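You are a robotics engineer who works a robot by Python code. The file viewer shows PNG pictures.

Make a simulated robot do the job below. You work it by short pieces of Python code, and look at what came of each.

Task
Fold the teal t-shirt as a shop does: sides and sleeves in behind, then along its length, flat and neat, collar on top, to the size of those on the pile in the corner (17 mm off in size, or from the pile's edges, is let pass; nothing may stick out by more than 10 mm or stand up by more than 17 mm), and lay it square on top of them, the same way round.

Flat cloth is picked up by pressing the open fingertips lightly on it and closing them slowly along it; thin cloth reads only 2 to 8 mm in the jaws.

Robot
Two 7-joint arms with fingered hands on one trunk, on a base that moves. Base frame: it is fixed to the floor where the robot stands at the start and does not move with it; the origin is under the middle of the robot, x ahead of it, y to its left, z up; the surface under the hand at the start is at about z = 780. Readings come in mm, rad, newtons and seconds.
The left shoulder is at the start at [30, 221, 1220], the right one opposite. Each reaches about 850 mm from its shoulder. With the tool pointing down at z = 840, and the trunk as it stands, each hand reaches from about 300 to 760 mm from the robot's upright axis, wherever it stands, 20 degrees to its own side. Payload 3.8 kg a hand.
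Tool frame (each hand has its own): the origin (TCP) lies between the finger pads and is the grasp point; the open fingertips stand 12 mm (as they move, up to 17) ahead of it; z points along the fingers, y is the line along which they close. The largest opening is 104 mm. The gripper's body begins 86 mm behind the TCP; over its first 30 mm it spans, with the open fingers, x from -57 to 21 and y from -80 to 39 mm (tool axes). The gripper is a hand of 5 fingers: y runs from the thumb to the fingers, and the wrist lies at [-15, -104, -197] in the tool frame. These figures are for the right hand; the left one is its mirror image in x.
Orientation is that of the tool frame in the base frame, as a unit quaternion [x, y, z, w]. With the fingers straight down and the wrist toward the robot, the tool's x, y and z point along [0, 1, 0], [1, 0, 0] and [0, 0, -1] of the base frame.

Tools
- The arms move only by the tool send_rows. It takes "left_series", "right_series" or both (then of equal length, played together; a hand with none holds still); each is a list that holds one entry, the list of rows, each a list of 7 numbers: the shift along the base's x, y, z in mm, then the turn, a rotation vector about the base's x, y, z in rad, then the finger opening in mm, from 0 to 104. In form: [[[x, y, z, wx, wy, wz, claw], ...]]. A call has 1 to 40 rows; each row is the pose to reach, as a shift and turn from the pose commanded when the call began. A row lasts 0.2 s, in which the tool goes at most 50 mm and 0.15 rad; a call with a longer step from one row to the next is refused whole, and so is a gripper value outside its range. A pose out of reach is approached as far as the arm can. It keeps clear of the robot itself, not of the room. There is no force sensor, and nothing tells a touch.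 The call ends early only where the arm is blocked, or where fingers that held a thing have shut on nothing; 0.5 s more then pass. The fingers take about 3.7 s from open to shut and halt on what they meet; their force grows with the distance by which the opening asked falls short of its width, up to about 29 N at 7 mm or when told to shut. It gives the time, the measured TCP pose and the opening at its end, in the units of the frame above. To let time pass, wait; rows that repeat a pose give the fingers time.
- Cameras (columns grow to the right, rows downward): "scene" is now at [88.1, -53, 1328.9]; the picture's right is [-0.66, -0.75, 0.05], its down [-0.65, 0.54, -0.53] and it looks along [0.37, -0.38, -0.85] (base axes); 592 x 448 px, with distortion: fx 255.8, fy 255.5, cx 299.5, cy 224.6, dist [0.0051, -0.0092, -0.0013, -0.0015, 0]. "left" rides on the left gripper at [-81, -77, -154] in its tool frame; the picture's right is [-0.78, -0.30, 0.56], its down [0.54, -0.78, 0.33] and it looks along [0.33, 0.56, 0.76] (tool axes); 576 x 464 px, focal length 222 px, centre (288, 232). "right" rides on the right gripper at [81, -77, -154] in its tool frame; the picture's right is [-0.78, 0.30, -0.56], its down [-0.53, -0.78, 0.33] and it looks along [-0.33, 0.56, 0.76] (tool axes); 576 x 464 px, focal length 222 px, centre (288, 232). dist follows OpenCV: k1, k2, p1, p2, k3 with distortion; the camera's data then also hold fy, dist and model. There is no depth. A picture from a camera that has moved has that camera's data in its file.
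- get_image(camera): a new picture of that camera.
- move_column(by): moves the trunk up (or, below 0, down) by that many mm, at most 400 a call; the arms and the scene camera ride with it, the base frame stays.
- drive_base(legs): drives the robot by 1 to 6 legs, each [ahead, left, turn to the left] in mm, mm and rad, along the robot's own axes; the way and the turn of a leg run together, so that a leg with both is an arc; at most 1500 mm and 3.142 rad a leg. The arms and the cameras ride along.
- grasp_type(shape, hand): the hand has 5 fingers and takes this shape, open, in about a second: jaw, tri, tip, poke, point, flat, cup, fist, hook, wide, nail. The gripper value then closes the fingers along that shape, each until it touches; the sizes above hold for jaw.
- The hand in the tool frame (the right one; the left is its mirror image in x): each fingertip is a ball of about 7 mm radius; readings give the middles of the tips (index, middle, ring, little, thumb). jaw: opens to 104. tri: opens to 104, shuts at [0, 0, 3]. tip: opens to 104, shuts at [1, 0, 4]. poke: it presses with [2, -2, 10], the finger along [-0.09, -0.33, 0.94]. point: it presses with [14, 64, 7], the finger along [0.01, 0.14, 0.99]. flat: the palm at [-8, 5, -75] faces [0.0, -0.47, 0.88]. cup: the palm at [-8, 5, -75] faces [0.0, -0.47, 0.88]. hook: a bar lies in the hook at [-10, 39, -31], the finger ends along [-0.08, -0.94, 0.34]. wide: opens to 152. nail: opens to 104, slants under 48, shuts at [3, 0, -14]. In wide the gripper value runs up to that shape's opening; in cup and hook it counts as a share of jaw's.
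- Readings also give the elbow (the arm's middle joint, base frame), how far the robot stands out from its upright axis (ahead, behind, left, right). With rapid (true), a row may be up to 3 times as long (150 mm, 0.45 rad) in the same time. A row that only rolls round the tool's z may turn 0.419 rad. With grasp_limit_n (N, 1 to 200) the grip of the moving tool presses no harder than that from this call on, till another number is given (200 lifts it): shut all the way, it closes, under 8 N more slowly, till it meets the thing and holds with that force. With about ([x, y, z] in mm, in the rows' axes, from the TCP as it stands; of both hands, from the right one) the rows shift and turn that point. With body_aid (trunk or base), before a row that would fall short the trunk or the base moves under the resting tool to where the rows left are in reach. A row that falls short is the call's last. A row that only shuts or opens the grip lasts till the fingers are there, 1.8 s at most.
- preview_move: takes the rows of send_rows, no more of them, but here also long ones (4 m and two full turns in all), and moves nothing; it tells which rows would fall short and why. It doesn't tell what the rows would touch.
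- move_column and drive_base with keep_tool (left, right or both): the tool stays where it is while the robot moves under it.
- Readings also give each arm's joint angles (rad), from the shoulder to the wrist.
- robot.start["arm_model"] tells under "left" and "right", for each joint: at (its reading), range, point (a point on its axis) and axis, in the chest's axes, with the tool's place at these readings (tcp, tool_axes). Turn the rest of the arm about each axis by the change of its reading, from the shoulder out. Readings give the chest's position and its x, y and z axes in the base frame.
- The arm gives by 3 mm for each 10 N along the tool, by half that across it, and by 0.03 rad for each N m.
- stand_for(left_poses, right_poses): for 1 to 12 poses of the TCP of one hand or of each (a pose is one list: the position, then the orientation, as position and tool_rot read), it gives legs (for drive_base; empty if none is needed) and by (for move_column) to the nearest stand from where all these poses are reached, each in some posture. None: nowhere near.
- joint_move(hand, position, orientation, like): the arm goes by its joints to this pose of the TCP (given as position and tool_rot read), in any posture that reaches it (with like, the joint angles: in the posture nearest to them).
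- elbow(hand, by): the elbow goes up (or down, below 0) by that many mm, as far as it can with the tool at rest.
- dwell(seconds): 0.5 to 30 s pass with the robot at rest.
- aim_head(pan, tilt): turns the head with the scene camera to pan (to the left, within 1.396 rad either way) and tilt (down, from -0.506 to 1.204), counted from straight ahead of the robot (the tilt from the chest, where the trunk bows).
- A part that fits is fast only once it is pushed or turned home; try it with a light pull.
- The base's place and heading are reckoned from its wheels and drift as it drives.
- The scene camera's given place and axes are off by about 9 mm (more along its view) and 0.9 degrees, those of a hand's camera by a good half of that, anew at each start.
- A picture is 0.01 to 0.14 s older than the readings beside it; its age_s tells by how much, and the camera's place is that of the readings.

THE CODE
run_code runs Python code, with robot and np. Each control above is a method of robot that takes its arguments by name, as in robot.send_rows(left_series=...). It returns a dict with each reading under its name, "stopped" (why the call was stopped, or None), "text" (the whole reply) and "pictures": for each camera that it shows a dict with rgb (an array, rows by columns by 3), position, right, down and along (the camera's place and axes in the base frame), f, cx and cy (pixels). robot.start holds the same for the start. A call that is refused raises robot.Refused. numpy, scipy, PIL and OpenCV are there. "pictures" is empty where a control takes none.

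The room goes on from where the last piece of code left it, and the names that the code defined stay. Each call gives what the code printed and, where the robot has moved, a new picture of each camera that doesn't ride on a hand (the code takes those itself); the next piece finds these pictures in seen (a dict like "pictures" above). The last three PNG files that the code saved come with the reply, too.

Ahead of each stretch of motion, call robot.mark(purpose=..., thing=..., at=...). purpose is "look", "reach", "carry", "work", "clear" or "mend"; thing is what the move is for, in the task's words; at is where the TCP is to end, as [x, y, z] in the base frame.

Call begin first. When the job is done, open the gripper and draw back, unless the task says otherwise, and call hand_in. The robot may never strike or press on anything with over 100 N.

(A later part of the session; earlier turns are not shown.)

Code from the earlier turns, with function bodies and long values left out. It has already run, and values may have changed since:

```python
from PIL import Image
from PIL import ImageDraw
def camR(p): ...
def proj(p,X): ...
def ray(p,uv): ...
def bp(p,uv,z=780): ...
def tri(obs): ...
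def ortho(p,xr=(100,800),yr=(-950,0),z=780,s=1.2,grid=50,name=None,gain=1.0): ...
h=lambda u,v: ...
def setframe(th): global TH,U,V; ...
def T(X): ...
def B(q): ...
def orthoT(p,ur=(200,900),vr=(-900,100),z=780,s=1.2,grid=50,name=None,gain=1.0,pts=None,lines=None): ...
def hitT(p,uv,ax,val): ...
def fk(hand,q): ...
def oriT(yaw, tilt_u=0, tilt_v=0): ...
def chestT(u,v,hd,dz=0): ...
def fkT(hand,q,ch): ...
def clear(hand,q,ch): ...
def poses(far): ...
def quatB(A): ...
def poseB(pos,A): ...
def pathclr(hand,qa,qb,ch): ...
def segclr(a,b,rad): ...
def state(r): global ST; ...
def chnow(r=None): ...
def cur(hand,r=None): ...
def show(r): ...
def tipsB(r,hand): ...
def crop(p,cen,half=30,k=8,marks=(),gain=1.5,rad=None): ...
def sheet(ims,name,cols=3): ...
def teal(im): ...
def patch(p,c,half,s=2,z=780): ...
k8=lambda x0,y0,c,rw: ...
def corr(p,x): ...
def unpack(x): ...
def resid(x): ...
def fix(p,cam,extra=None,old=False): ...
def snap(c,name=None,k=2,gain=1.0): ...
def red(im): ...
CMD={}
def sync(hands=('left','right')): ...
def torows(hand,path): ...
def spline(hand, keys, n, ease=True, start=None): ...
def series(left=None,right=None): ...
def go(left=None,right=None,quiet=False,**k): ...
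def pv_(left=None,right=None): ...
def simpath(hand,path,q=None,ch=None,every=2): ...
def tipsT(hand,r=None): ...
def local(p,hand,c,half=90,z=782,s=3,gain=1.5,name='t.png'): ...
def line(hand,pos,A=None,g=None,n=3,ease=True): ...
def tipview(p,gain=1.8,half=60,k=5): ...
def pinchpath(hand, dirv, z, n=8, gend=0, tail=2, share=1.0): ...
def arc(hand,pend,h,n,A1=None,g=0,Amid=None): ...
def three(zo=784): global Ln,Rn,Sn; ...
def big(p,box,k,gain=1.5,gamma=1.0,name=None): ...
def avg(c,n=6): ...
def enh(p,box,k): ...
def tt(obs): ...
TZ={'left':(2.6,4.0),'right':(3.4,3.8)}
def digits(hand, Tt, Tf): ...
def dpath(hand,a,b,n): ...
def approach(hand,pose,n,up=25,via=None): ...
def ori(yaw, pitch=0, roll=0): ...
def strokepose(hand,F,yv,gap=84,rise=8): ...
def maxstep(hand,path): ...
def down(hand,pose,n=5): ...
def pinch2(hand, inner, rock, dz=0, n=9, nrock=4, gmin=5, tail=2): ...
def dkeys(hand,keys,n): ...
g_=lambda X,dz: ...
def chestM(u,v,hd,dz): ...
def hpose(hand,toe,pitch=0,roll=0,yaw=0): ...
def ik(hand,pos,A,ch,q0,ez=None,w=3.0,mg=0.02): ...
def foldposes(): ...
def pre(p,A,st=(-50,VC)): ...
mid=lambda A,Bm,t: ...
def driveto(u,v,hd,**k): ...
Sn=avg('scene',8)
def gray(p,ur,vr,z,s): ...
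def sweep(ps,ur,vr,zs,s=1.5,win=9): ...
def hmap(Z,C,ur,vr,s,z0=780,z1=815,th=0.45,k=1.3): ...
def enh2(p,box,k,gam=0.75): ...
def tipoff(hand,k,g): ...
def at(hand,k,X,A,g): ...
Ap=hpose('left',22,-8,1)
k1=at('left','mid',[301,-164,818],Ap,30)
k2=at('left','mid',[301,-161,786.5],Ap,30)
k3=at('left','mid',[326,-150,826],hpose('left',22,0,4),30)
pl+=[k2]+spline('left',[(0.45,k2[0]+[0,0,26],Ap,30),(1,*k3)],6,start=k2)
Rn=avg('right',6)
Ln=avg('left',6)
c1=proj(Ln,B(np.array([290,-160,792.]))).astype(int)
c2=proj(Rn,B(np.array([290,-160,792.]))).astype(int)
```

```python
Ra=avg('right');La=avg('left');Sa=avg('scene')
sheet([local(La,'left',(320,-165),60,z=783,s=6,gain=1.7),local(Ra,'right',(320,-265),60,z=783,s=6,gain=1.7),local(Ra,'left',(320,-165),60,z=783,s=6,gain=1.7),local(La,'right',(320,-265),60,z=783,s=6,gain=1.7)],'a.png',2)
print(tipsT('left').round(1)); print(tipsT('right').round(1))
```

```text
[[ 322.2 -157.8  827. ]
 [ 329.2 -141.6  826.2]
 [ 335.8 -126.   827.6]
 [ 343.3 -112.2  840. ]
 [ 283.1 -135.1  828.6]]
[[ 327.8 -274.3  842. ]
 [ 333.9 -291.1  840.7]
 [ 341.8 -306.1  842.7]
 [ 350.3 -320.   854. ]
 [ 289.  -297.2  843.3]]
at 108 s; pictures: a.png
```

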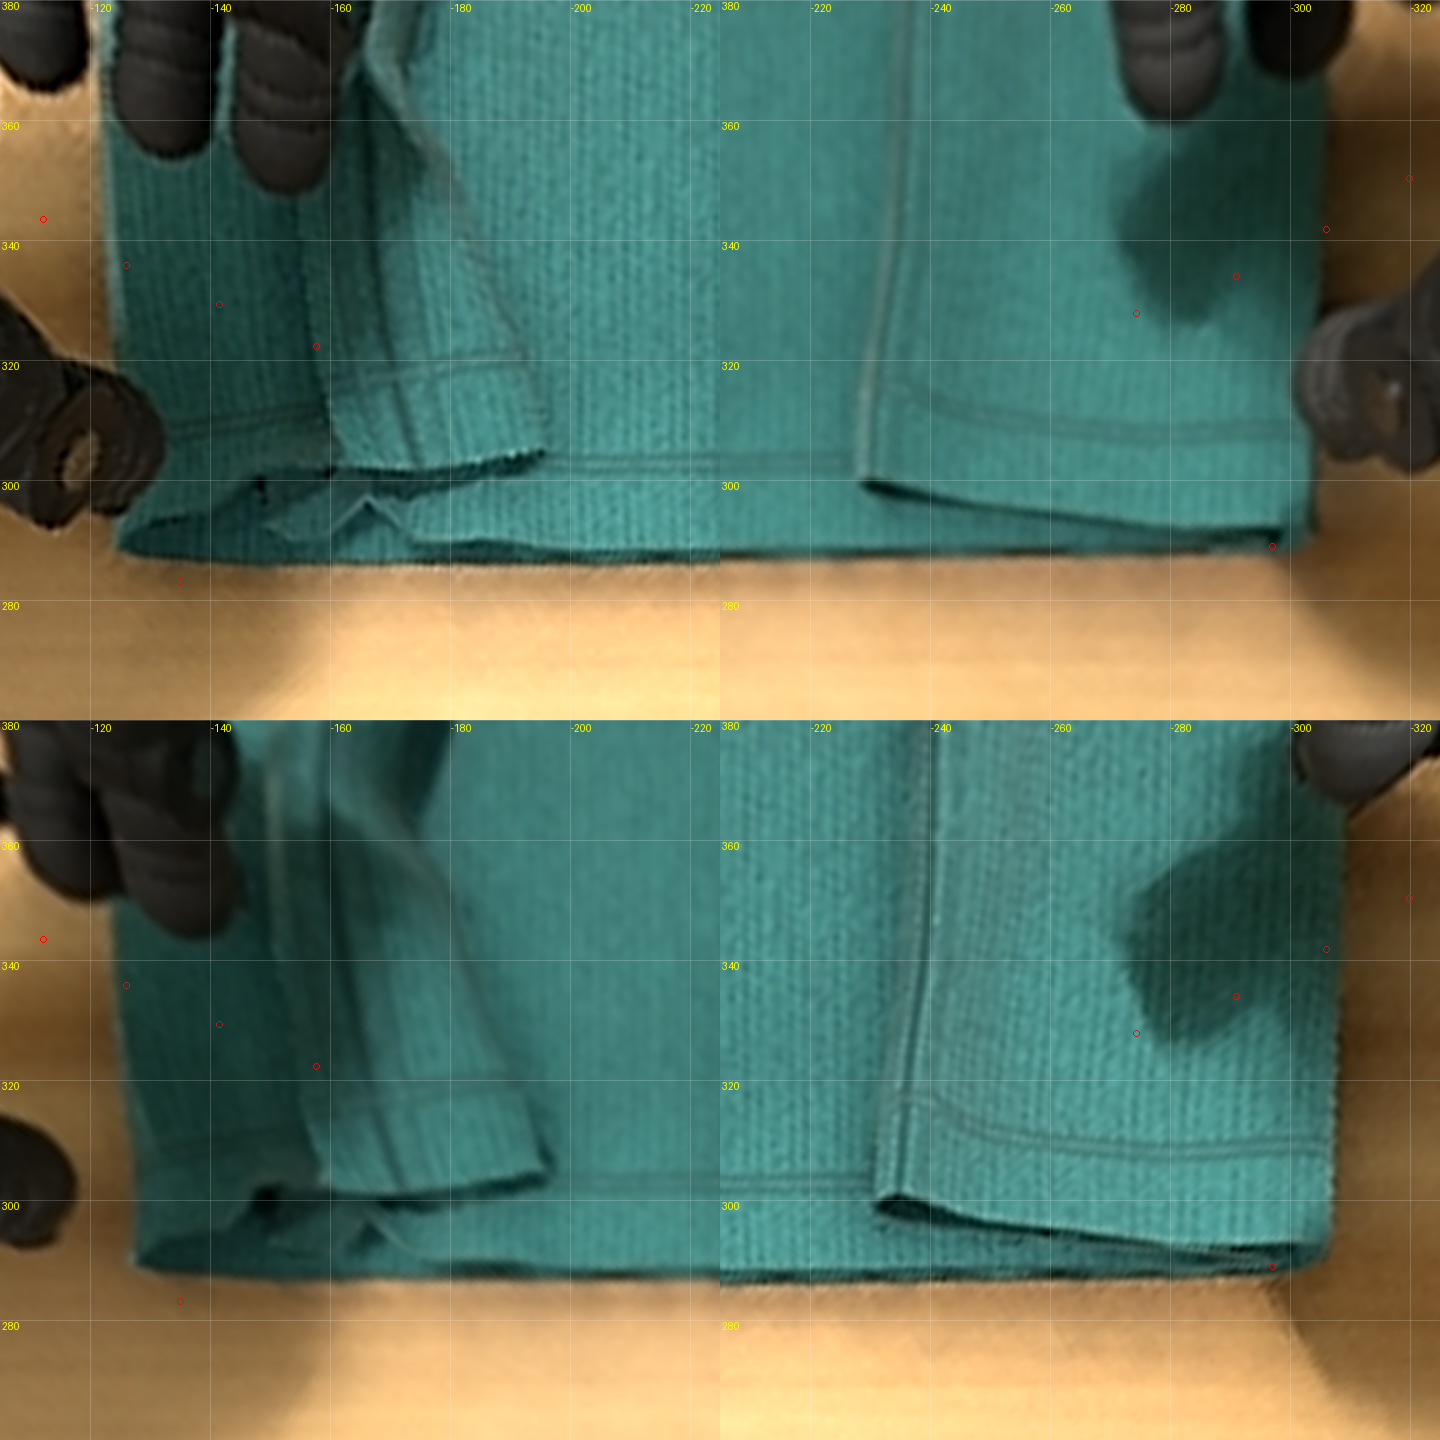

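```python
AL=hpose('left',22,1.2,5); AR=hpose('right',22,0,5)
PL=at('left','thumb',(291,-133.5,786.0),AL,27); PR=at('right','thumb',(291,-295,786.0),AR,27)
for hd,P in (('left',PL),('right',PR)):
    print(hd,P[0].round(1),[(P[0]+P[1]@tipoff(hd,k,27)).round(1) for k in ('index','middle','thumb')])
l=spline('left',[(0.65,PL[0]+[0,0,12],AL,27),(1,PL[0],AL,27)],6,ease=False); r=spline('right',[(0.65,PR[0]+[0,0,12],AR,27),(1,PR[0],AR,27)],6,ease=False)
print(maxstep('left',l),maxstep('right',r))
o=pv_(l,r)
robot.mark(purpose='reach',thing='hem corners of the teal t-shirt',at=[float(x) for x in B(PR[0])])
res=go(l,r)
print(tipsT('left').round(1)); print(tipsT('right').round(1))
three()
```

```text
left [ 310.2 -141.   789.2] [array([ 327. , -154.6,  786.3]), array([ 333.4, -138.9,  784.8]), array([ 291. , -133.5,  786. ])]
right [ 310.2 -287.5  788.8] [array([ 327. , -273.9,  785.4]), array([ 333.4, -289.6,  783.9]), array([ 291., -295.,  786.])]
(np.float64(8.6), 0.007) (np.float64(14.3), 0.001)
every row is in reach
left fingertips at the last pose, as now bent (base frame): [[255.0, -258.0, 786.0], [267.0, -245.0, 785.0], [278.0, -232.0, 786.0], [290.0, -222.0, 798.0], [226.0, -223.0, 786.0]]
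right fingertips at the last pose, as now bent (base frame): [[215.0, -369.0, 785.0], [215.0, -386.0, 784.0], [217.0, -403.0, 786.0], [220.0, -419.0, 797.0], [170.0, -377.0, 786.0]]
t 109.3 stopped None base [-170.9, -171.6, -0.343] chest [-147.2, -176.4, 1120.1]
  left [ 310.8 -141.1  791.4] y [ 0.93 -0.38  0.02] z [-0.01 -0.09 -1.  ] open 28.1 elbow [ 107.  237. 1008.] q [ 1.09  1.01 -1.37  2.33  0.55 -1.09  1.07]
  right [ 310.7 -287.3  791.8] y [0.93 0.38 0.01] z [-0.03  0.08 -1.  ] open 27.1 elbow [  52. -624.  905.] q [ 0.48  0.76 -0.74  2.32  0.47 -1.32  0.69]
    left err [ 0.6 -0.1  2.2] [-0.2 -0.1 -0.1] tips [-6.1, 18.5, 2.5] [10.8, 19.6, 3.9] [0.8, -21.0, 3.1] open 28.1
    right err [0.4 0.2 3. ] [-0.1 -0.4  0.2] tips [5.8, 20.5, 4.6] [-10.6, 20.4, 2.7] [0.5, -20.8, 3.0] open 27.1
[[ 325.6 -153.9  789.9]
 [ 333.  -138.9  787. ]
 [ 340.8 -123.5  789.1]
 [ 348.5 -110.3  800.1]
 [ 291.6 -132.8  787.7]]
[[ 327.4 -273.8  787.8]
 [ 333.5 -289.1  788.3]
 [ 340.1 -304.8  789.6]
 [ 348.7 -319.3  799.9]
 [ 291.2 -294.4  788.7]]
at 109 s; pictures: scene, a.png, c.png
```

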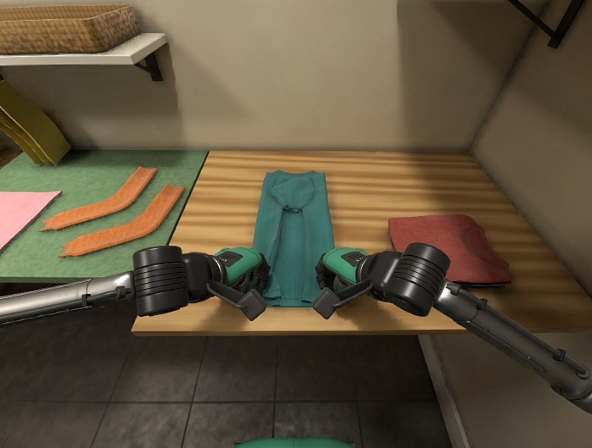

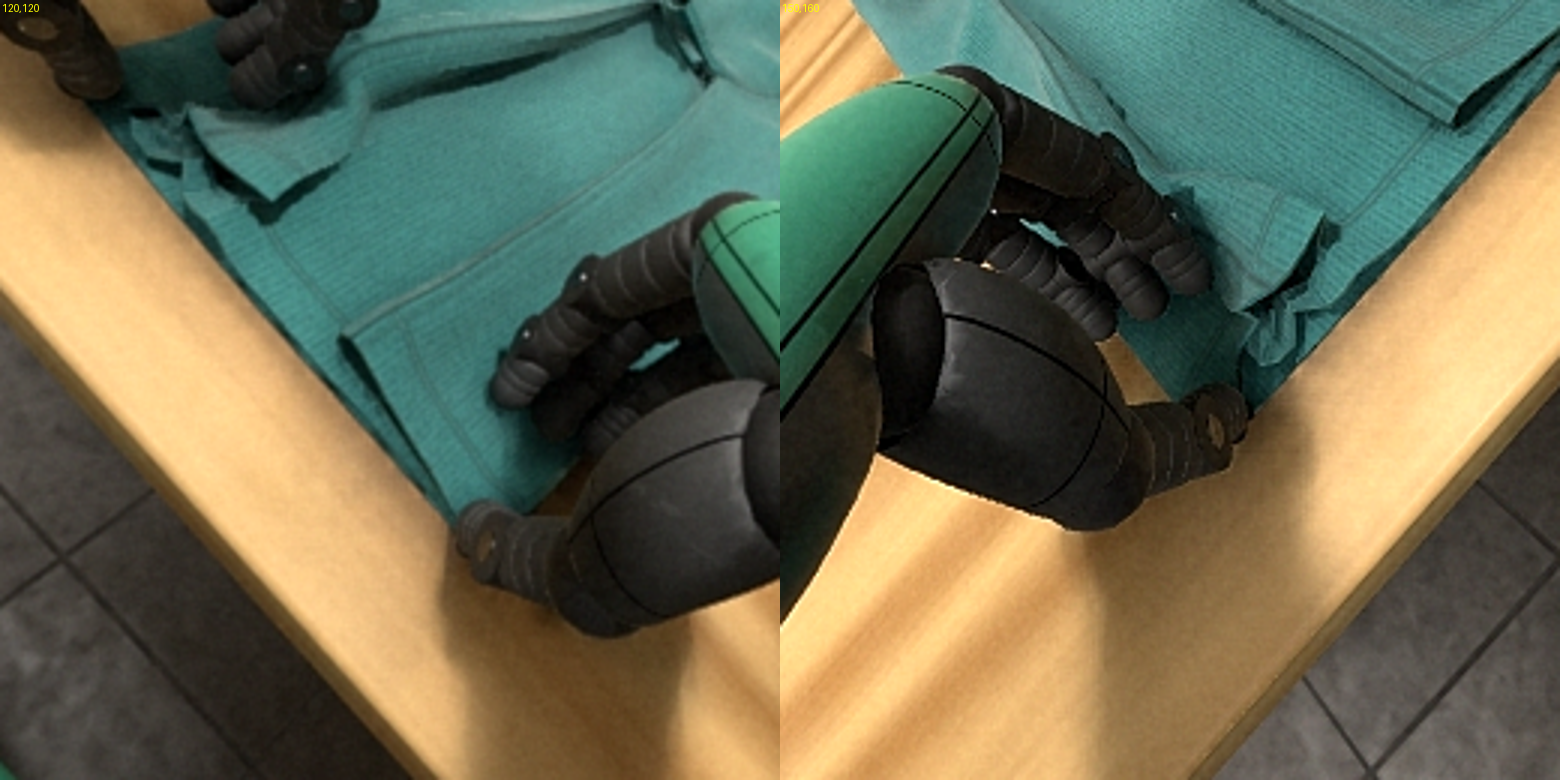

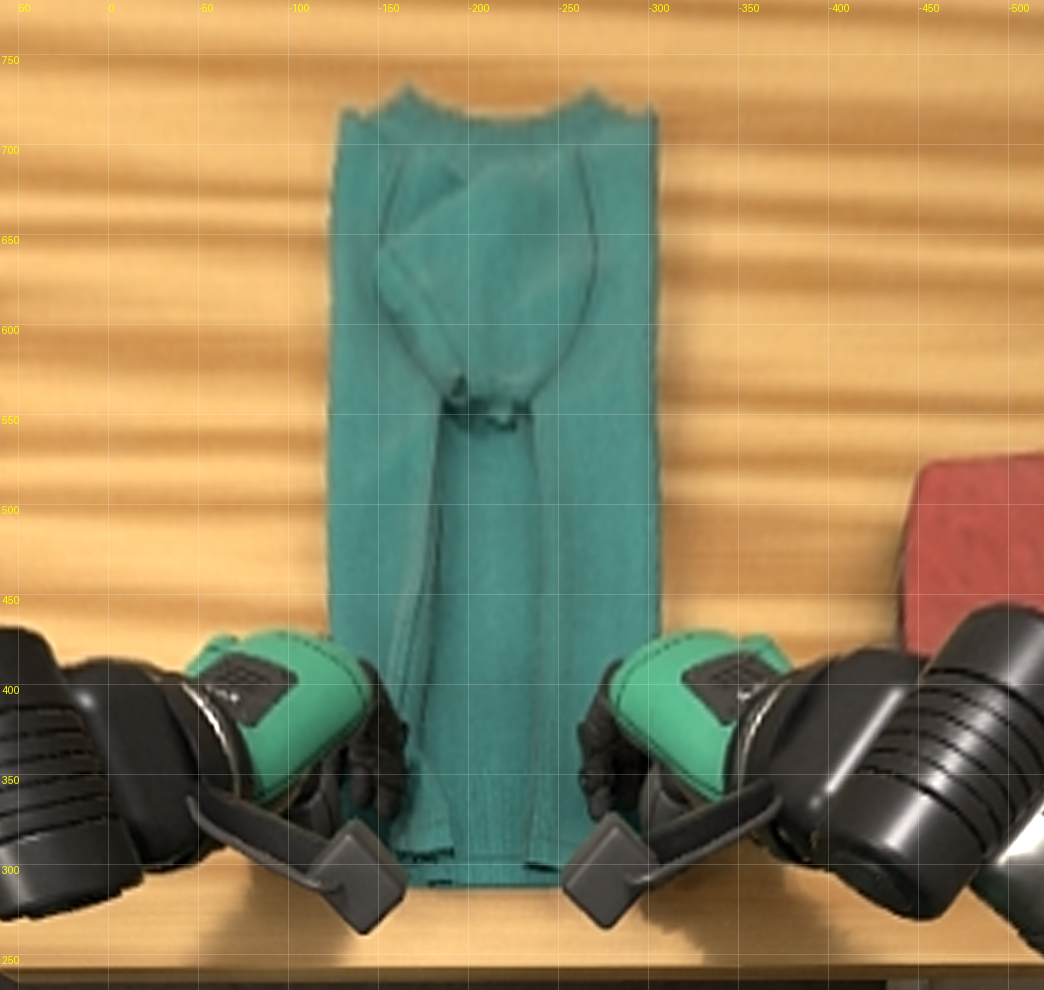

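```python
Ra=avg('right');La=avg('left')
def around(p,X,half=40,k=8,gain=2.0):
    uv=proj(p,B(np.array(X,float))); return crop(p,(int(uv[0]),int(uv[1])),half,k,gain=gain)
sheet([around(Ra,(305,-140,785)),around(La,(305,-290,785)),around(La,(305,-140,785)),around(Ra,(305,-290,785))],'a.png',2)
```

```text
at 109 s; pictures: a.png
```

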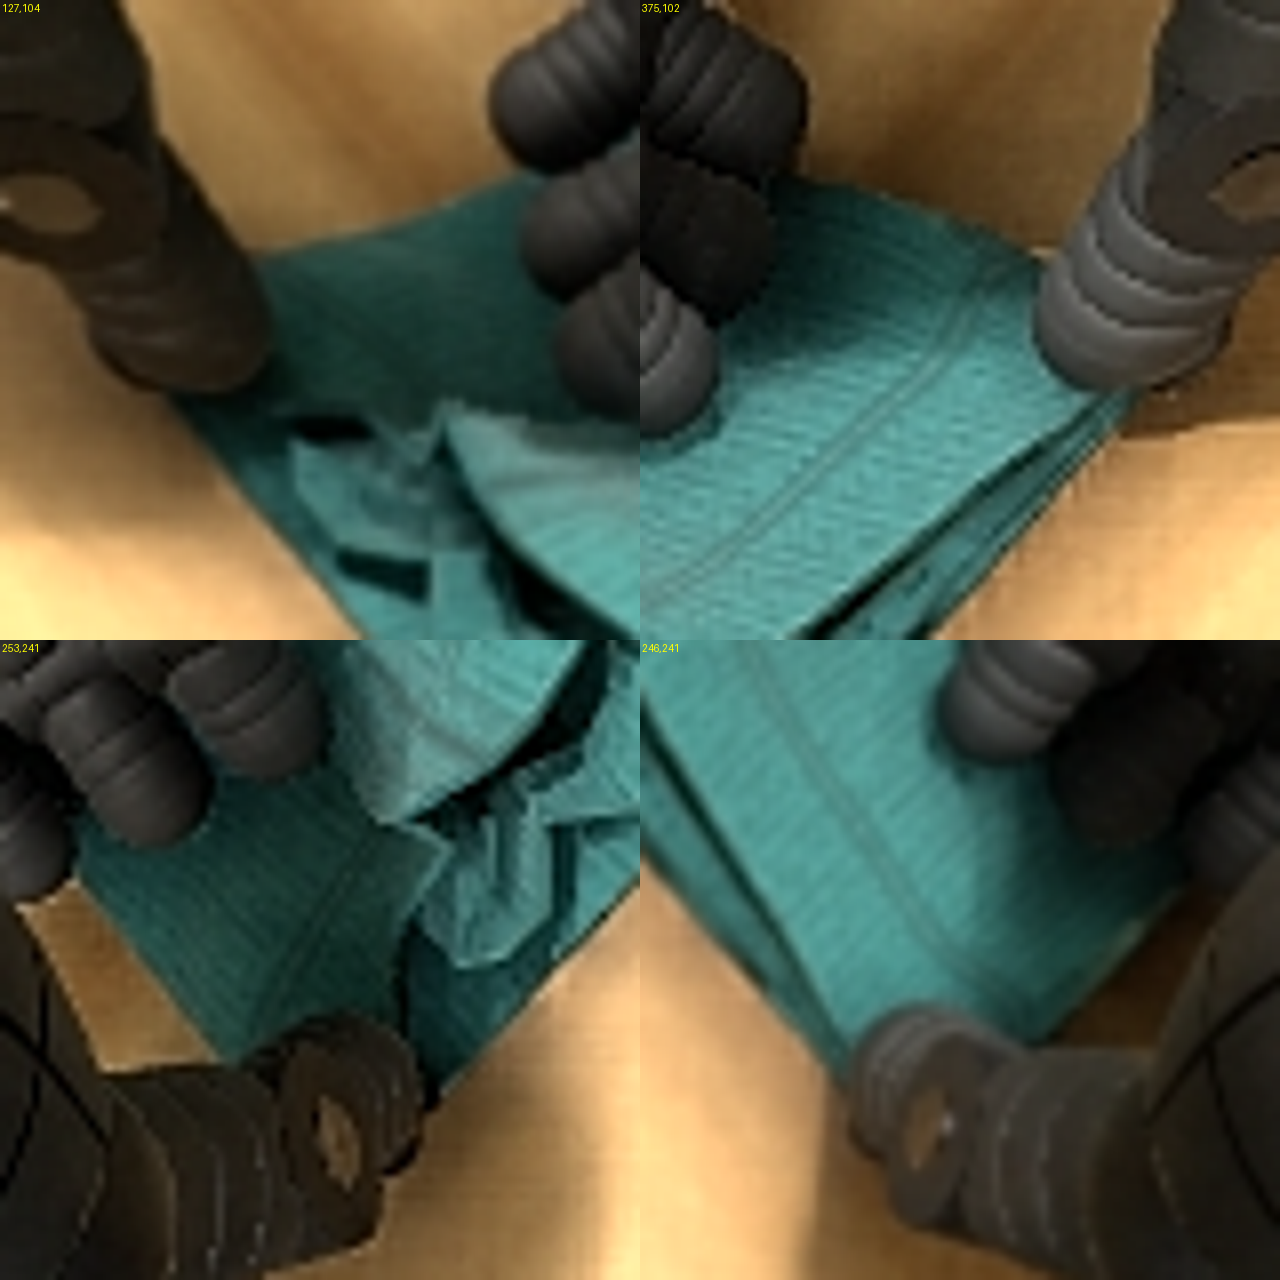

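```python
l=pinch2('left','fingers',4.5,dz=-0.8); r=pinch2('right','fingers',4.5,dz=0.3)
print(maxstep('left',l),maxstep('right',r), l[-1][0].round(1), r[-1][0].round(1))
res=go(l,r,grasp_limit_n=10)
print(tipsT('left').round(1)); print(tipsT('right').round(1))
three()
Ra=avg('right');La=avg('left')
sheet([around(Ra,(315,-145,790)),around(La,(315,-285,790)),around(La,(315,-145,790)),around(Ra,(315,-285,790))],'b.png',2)
```

```text
(np.float64(1.8), 0.02) (np.float64(1.5), 0.02) [ 320.1 -145.1  787.9] [ 320.2 -283.4  788.3]
t 112.0 stopped None base [-170.9, -171.6, -0.343] chest [-147.3, -176.6, 1120.0]
  left [ 319.4 -145.1  790.1] y [ 0.92 -0.37  0.1 ] z [ 0.06 -0.12 -0.99] open 8.2 elbow [ 102.  238. 1003.] q [ 1.05  1.01 -1.37  2.33  0.43 -1.04  1.12]
  right [ 320.  -283.   790.3] y [0.93 0.37 0.08] z [ 0.04  0.11 -0.99] open 13.0 elbow [  44. -624.  902.] q [ 0.45  0.76 -0.74  2.32  0.38 -1.24  0.71]
    left err [-0.7 -0.   2.2] [-0.1 -0.2 -0.1] tips [-4.9, 6.4, 1.3] [10.8, 7.7, 2.5] [-0.9, -3.4, 0.3] open 8.2
    right err [-0.2  0.4  2. ] [-0.  -0.2 -0.1] tips [6.4, 11.2, 2.8] [-11.0, 10.6, 1.4] [0.2, -6.2, 0.9] open 13.0
[[ 323.5 -152.1  789.9]
 [ 330.7 -138.3  787.5]
 [ 334.8 -121.4  787.9]
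 [ 341.9 -108.   799.2]
 [ 315.9 -144.7  789.5]]
[[ 328.1 -272.7  789. ]
 [ 334.  -289.2  788.8]
 [ 336.9 -305.6  789.7]
 [ 344.9 -320.   799.4]
 [ 314.2 -285.   788.9]]
at 112 s; pictures: scene, a.png, c.png, b.png
```

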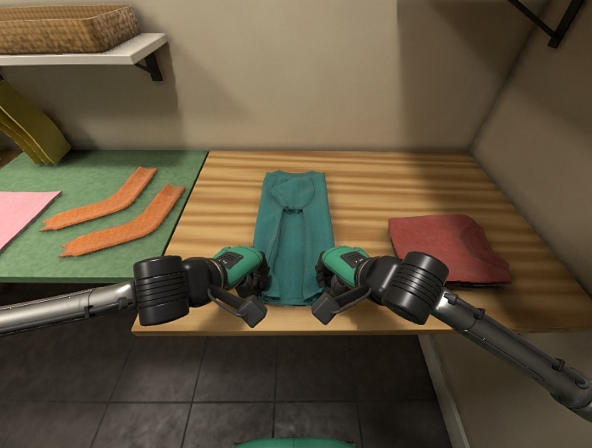

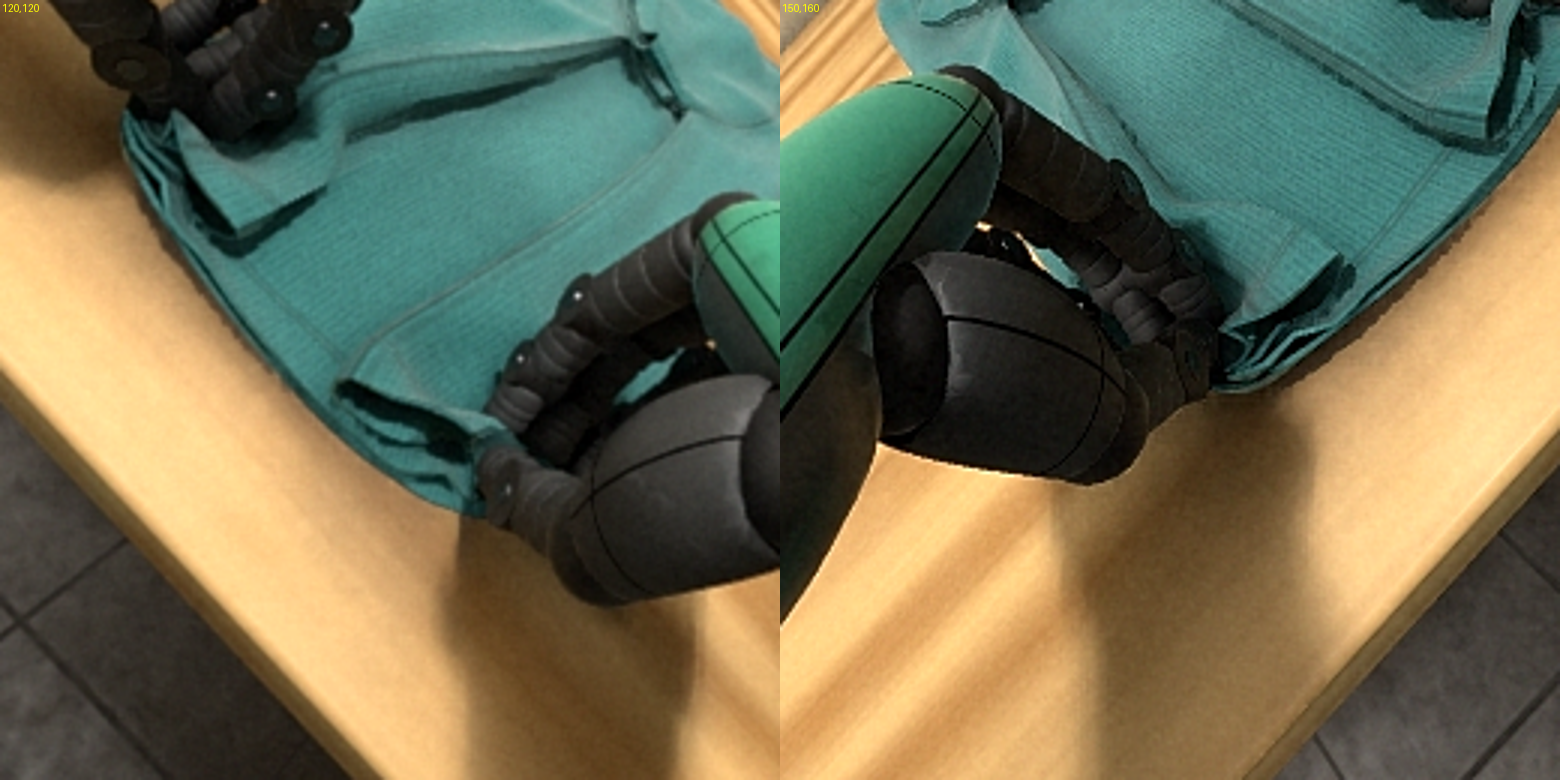

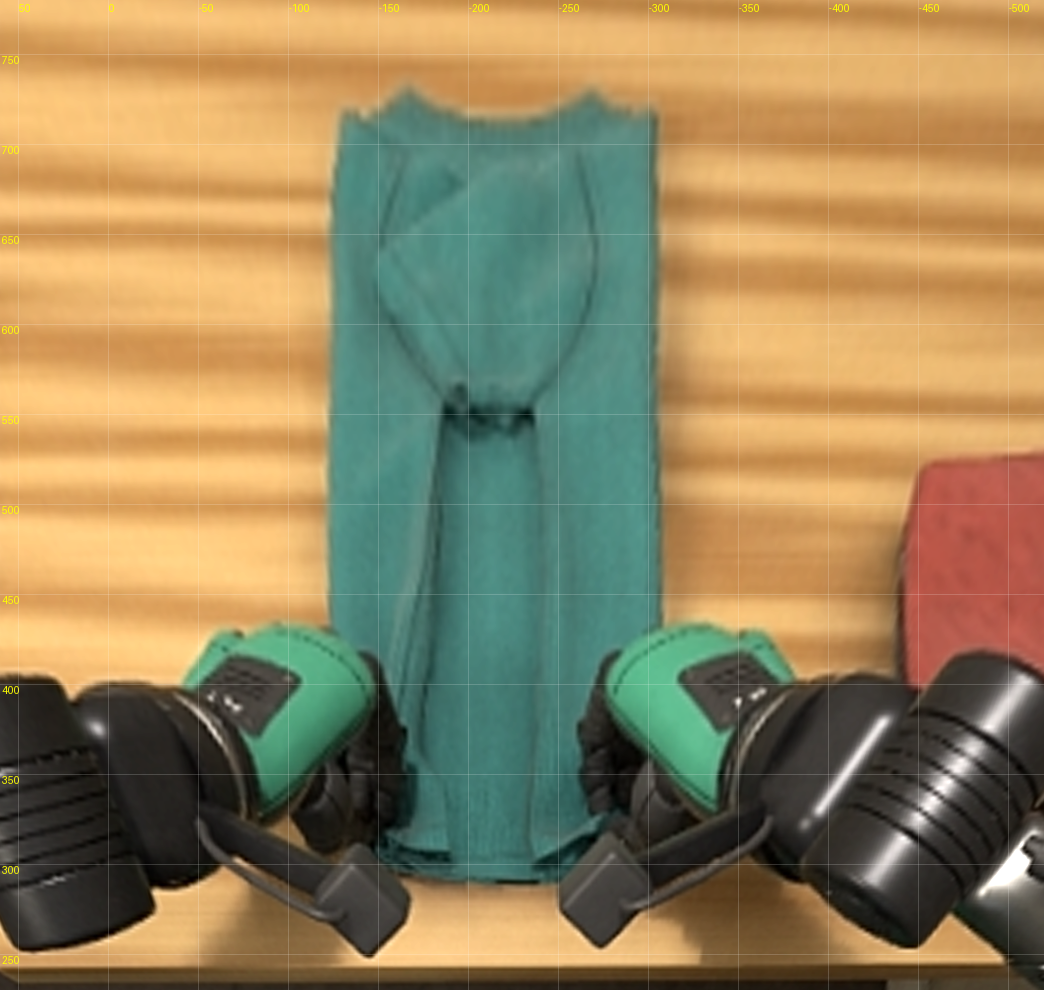

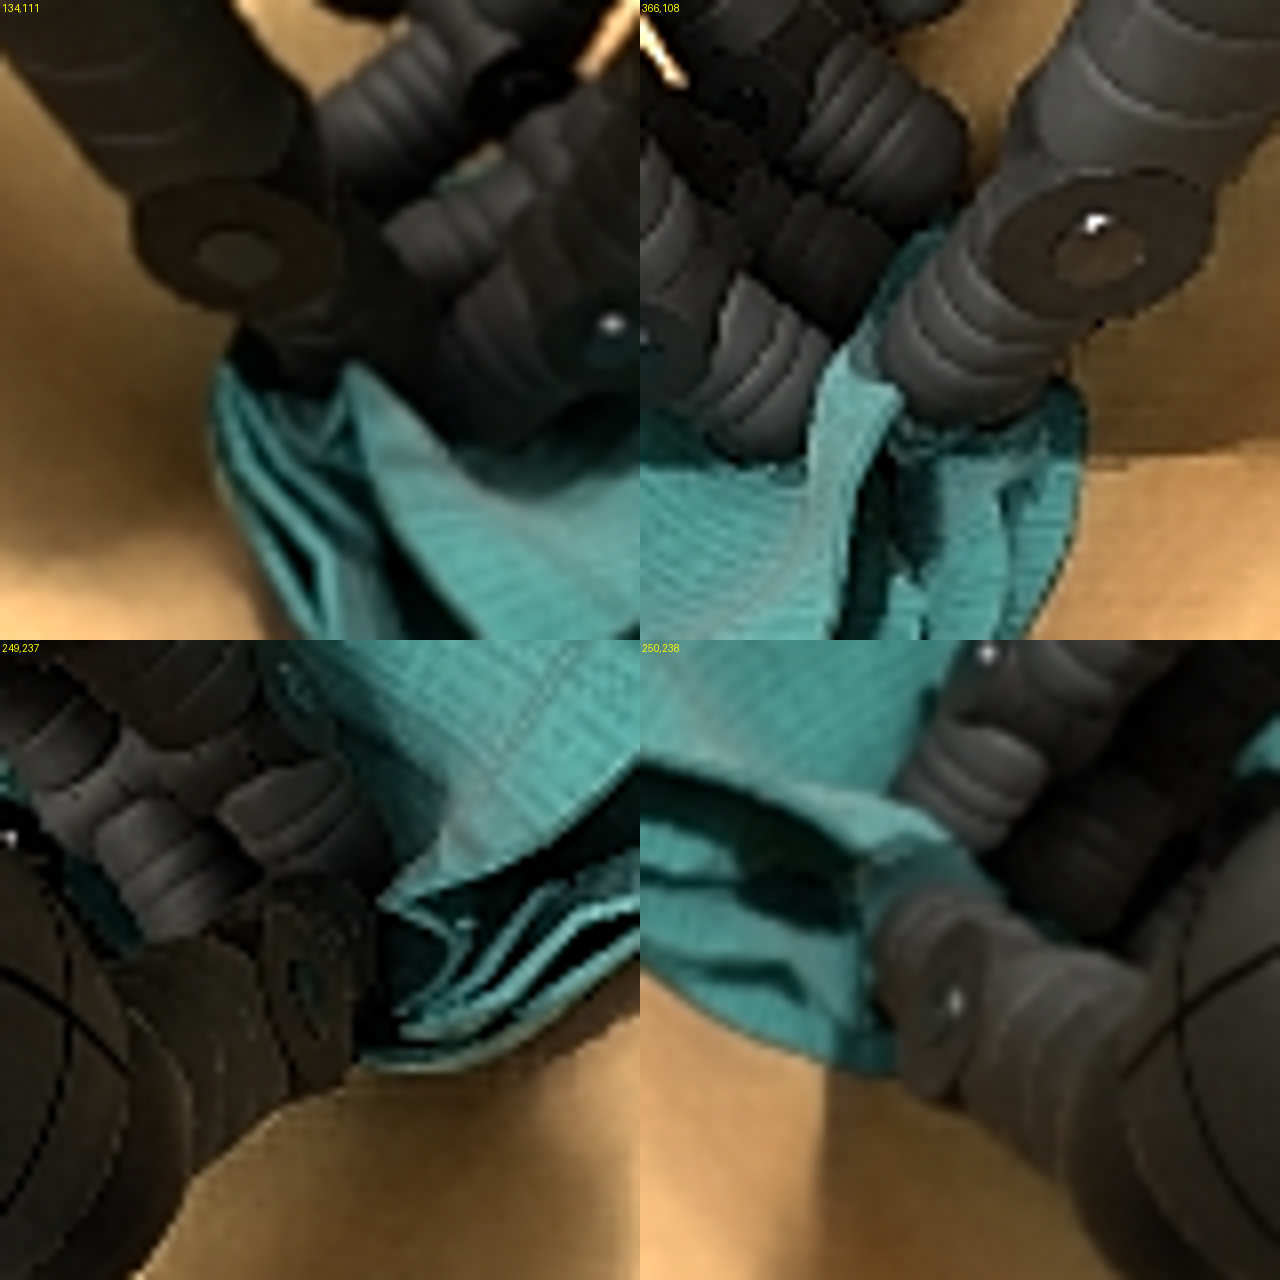

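```python
robot.mark(purpose='work',thing='fold the teal t-shirt along its length',at=[float(x) for x in B(np.array([676,-284,806.]))])
l=line('left',CMD['left'][0]+[4,0,27],n=3); r=line('right',CMD['right'][0]+[4,0,27],n=3)
res=go(l,r)
three()
Ra=avg('right');La=avg('left')
sheet([around(Ra,(318,-145,805)),around(La,(318,-285,805)),around(La,(318,-145,805)),around(Ra,(318,-285,805))],'b.png',2)
```

```text
t 113.2 stopped None base [-170.9, -171.6, -0.343] chest [-147.1, -176.8, 1120.8]
  left [ 323.8 -145.3  815.6] y [ 0.92 -0.37  0.1 ] z [ 0.06 -0.12 -0.99] open 6.9 elbow [ 108.  239. 1015.] q [ 1.12  1.02 -1.36  2.36  0.52 -1.08  1.1 ]
  right [ 324.5 -283.9  815.6] y [0.93 0.37 0.08] z [ 0.04  0.11 -0.99] open 12.8 elbow [  55. -623.  906.] q [ 0.5   0.75 -0.71  2.35  0.44 -1.31  0.7 ]
    left err [-0.3 -0.2  0.7] [ 0.1 -0.1 -0.1] tips [-7.3, 7.3, 3.1] [11.0, 7.5, 2.8] [-0.7, -2.6, -0.6] open 6.9
    right err [ 0.3 -0.5  0.3] [-0.1  0.  -0.1] tips [5.9, 10.6, 2.7] [-11.0, 10.6, 1.4] [0.2, -6.2, 0.9] open 12.8
at 113 s; pictures: scene, a.png, c.png, b.png
```

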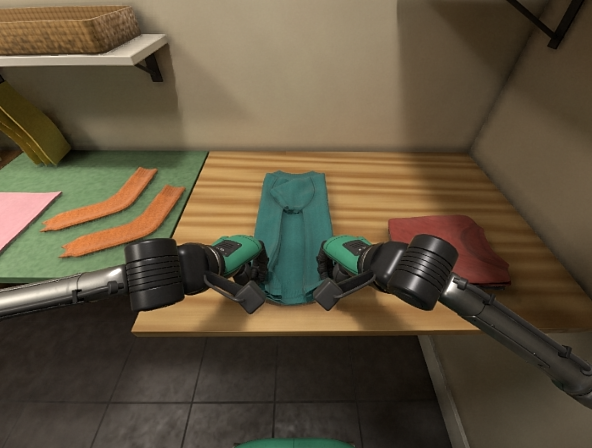

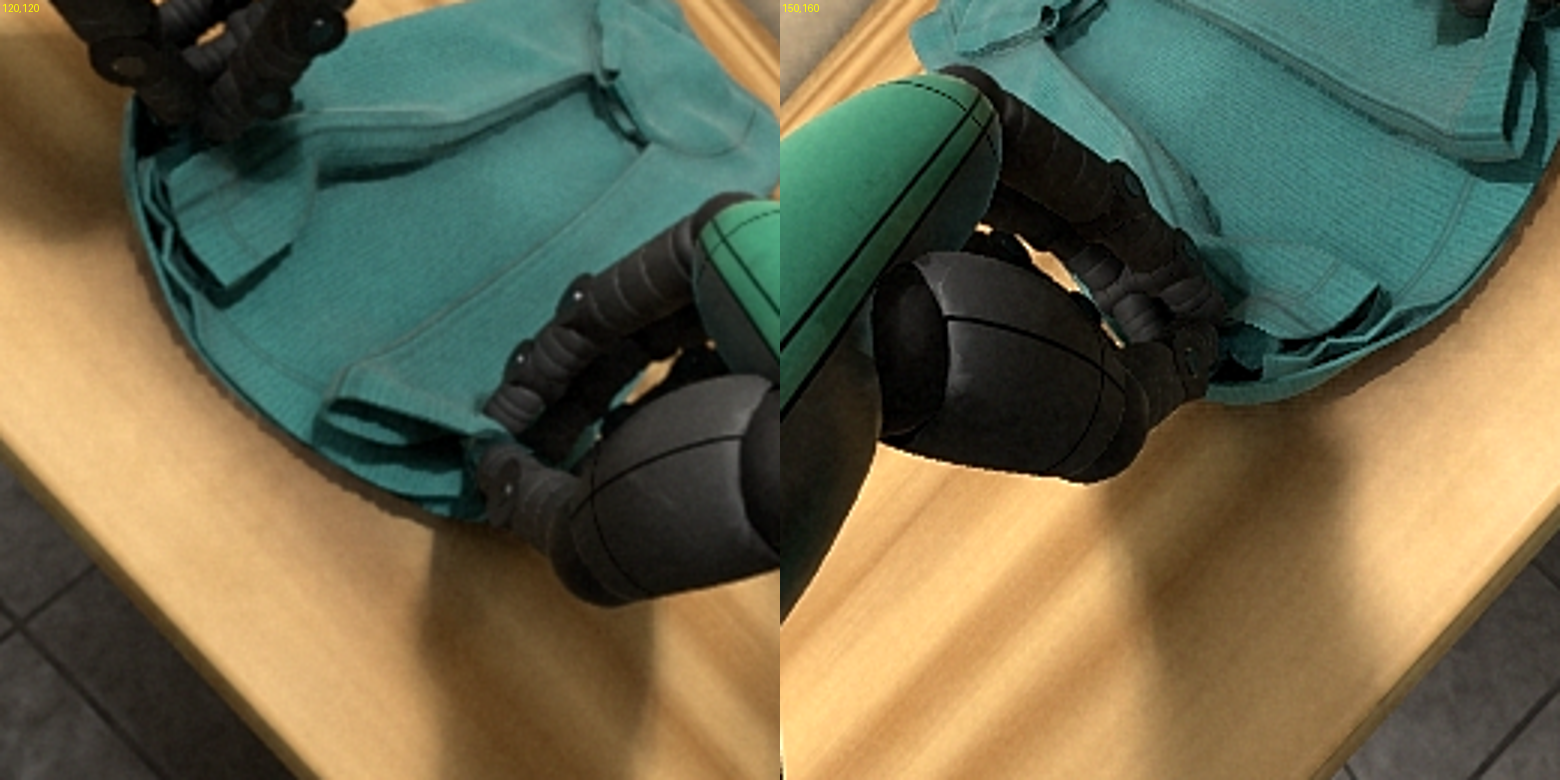

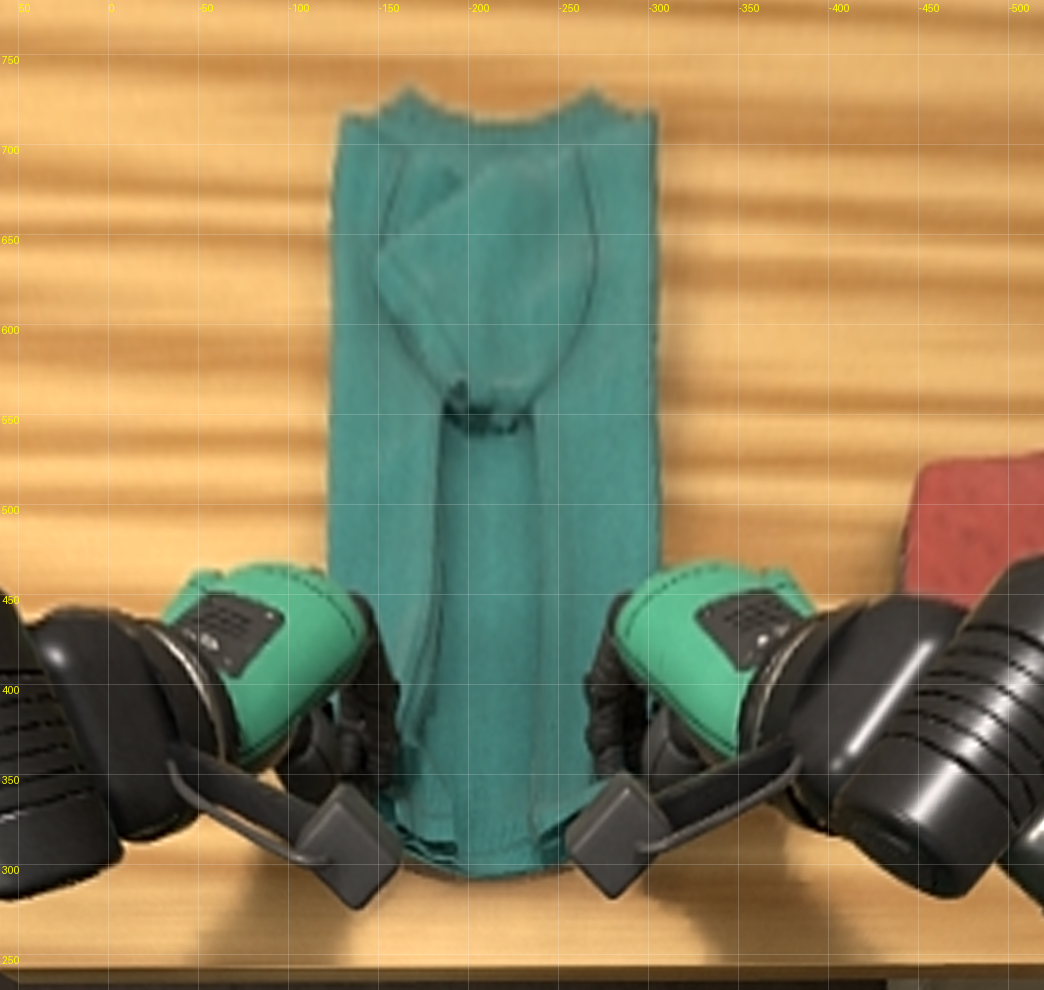

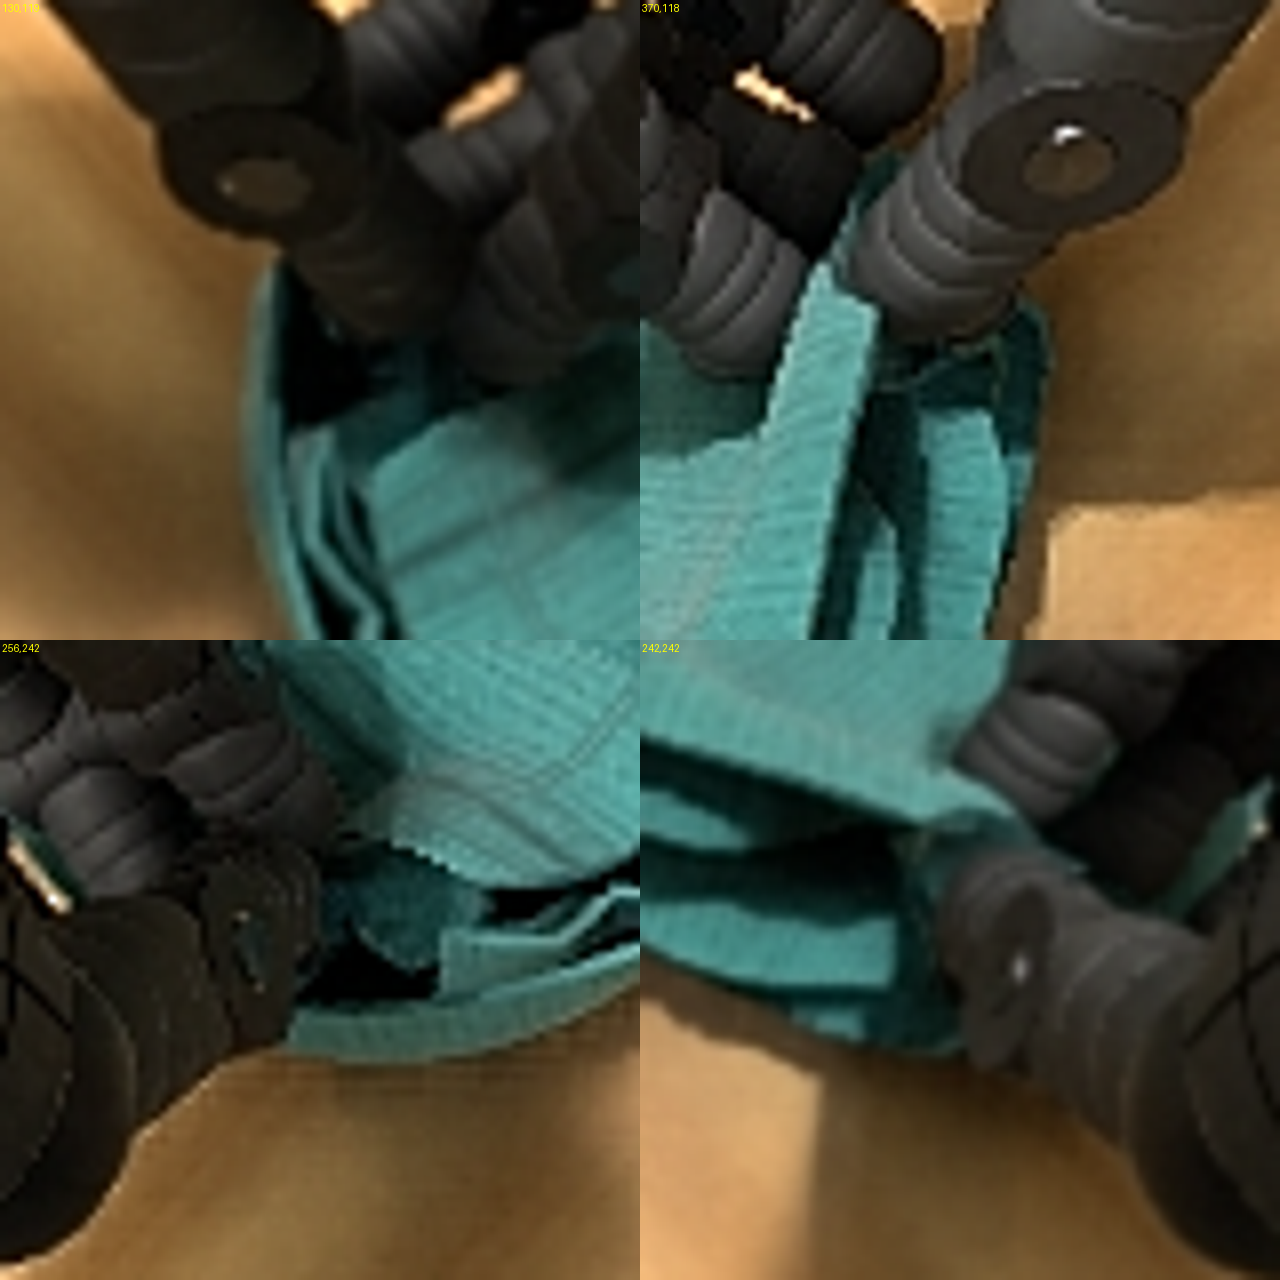

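```python
Sa=avg('scene')
def marked(p,X,pts,half=50,k=7,gain=2.6):
    uv=proj(p,B(np.array(X,float))); c=(int(uv[0]),int(uv[1])); im=crop(p,c,half,k,gain=gain).convert('RGB'); d=ImageDraw.Draw(im)
    for q,col in pts:
        w=proj(p,B(np.array(q,float))); x=(w[0]-c[0]+half+.5)*k;y=(w[1]-c[1]+half+.5)*k; d.ellipse([x-3,y-3,x+3,y+3],outline=col)
    return im
pts=[((300,-145,z),'red') for z in (782,792,802,812)]+[((300,-165,z),'yellow') for z in (782,792,802,812)]+[(q,'white') for q in tipsT('left')]
sheet([marked(Ra,(318,-150,800),pts,gain=3),marked(La,(318,-150,800),pts,gain=3),marked(Sa,(330,-150,800),pts,half=35,k=10,gain=2.2),marked(Ra,(318,-140,808),[],half=25,k=14,gain=6)],'a.png',2)
```

```text
at 113 s; pictures: a.png
```

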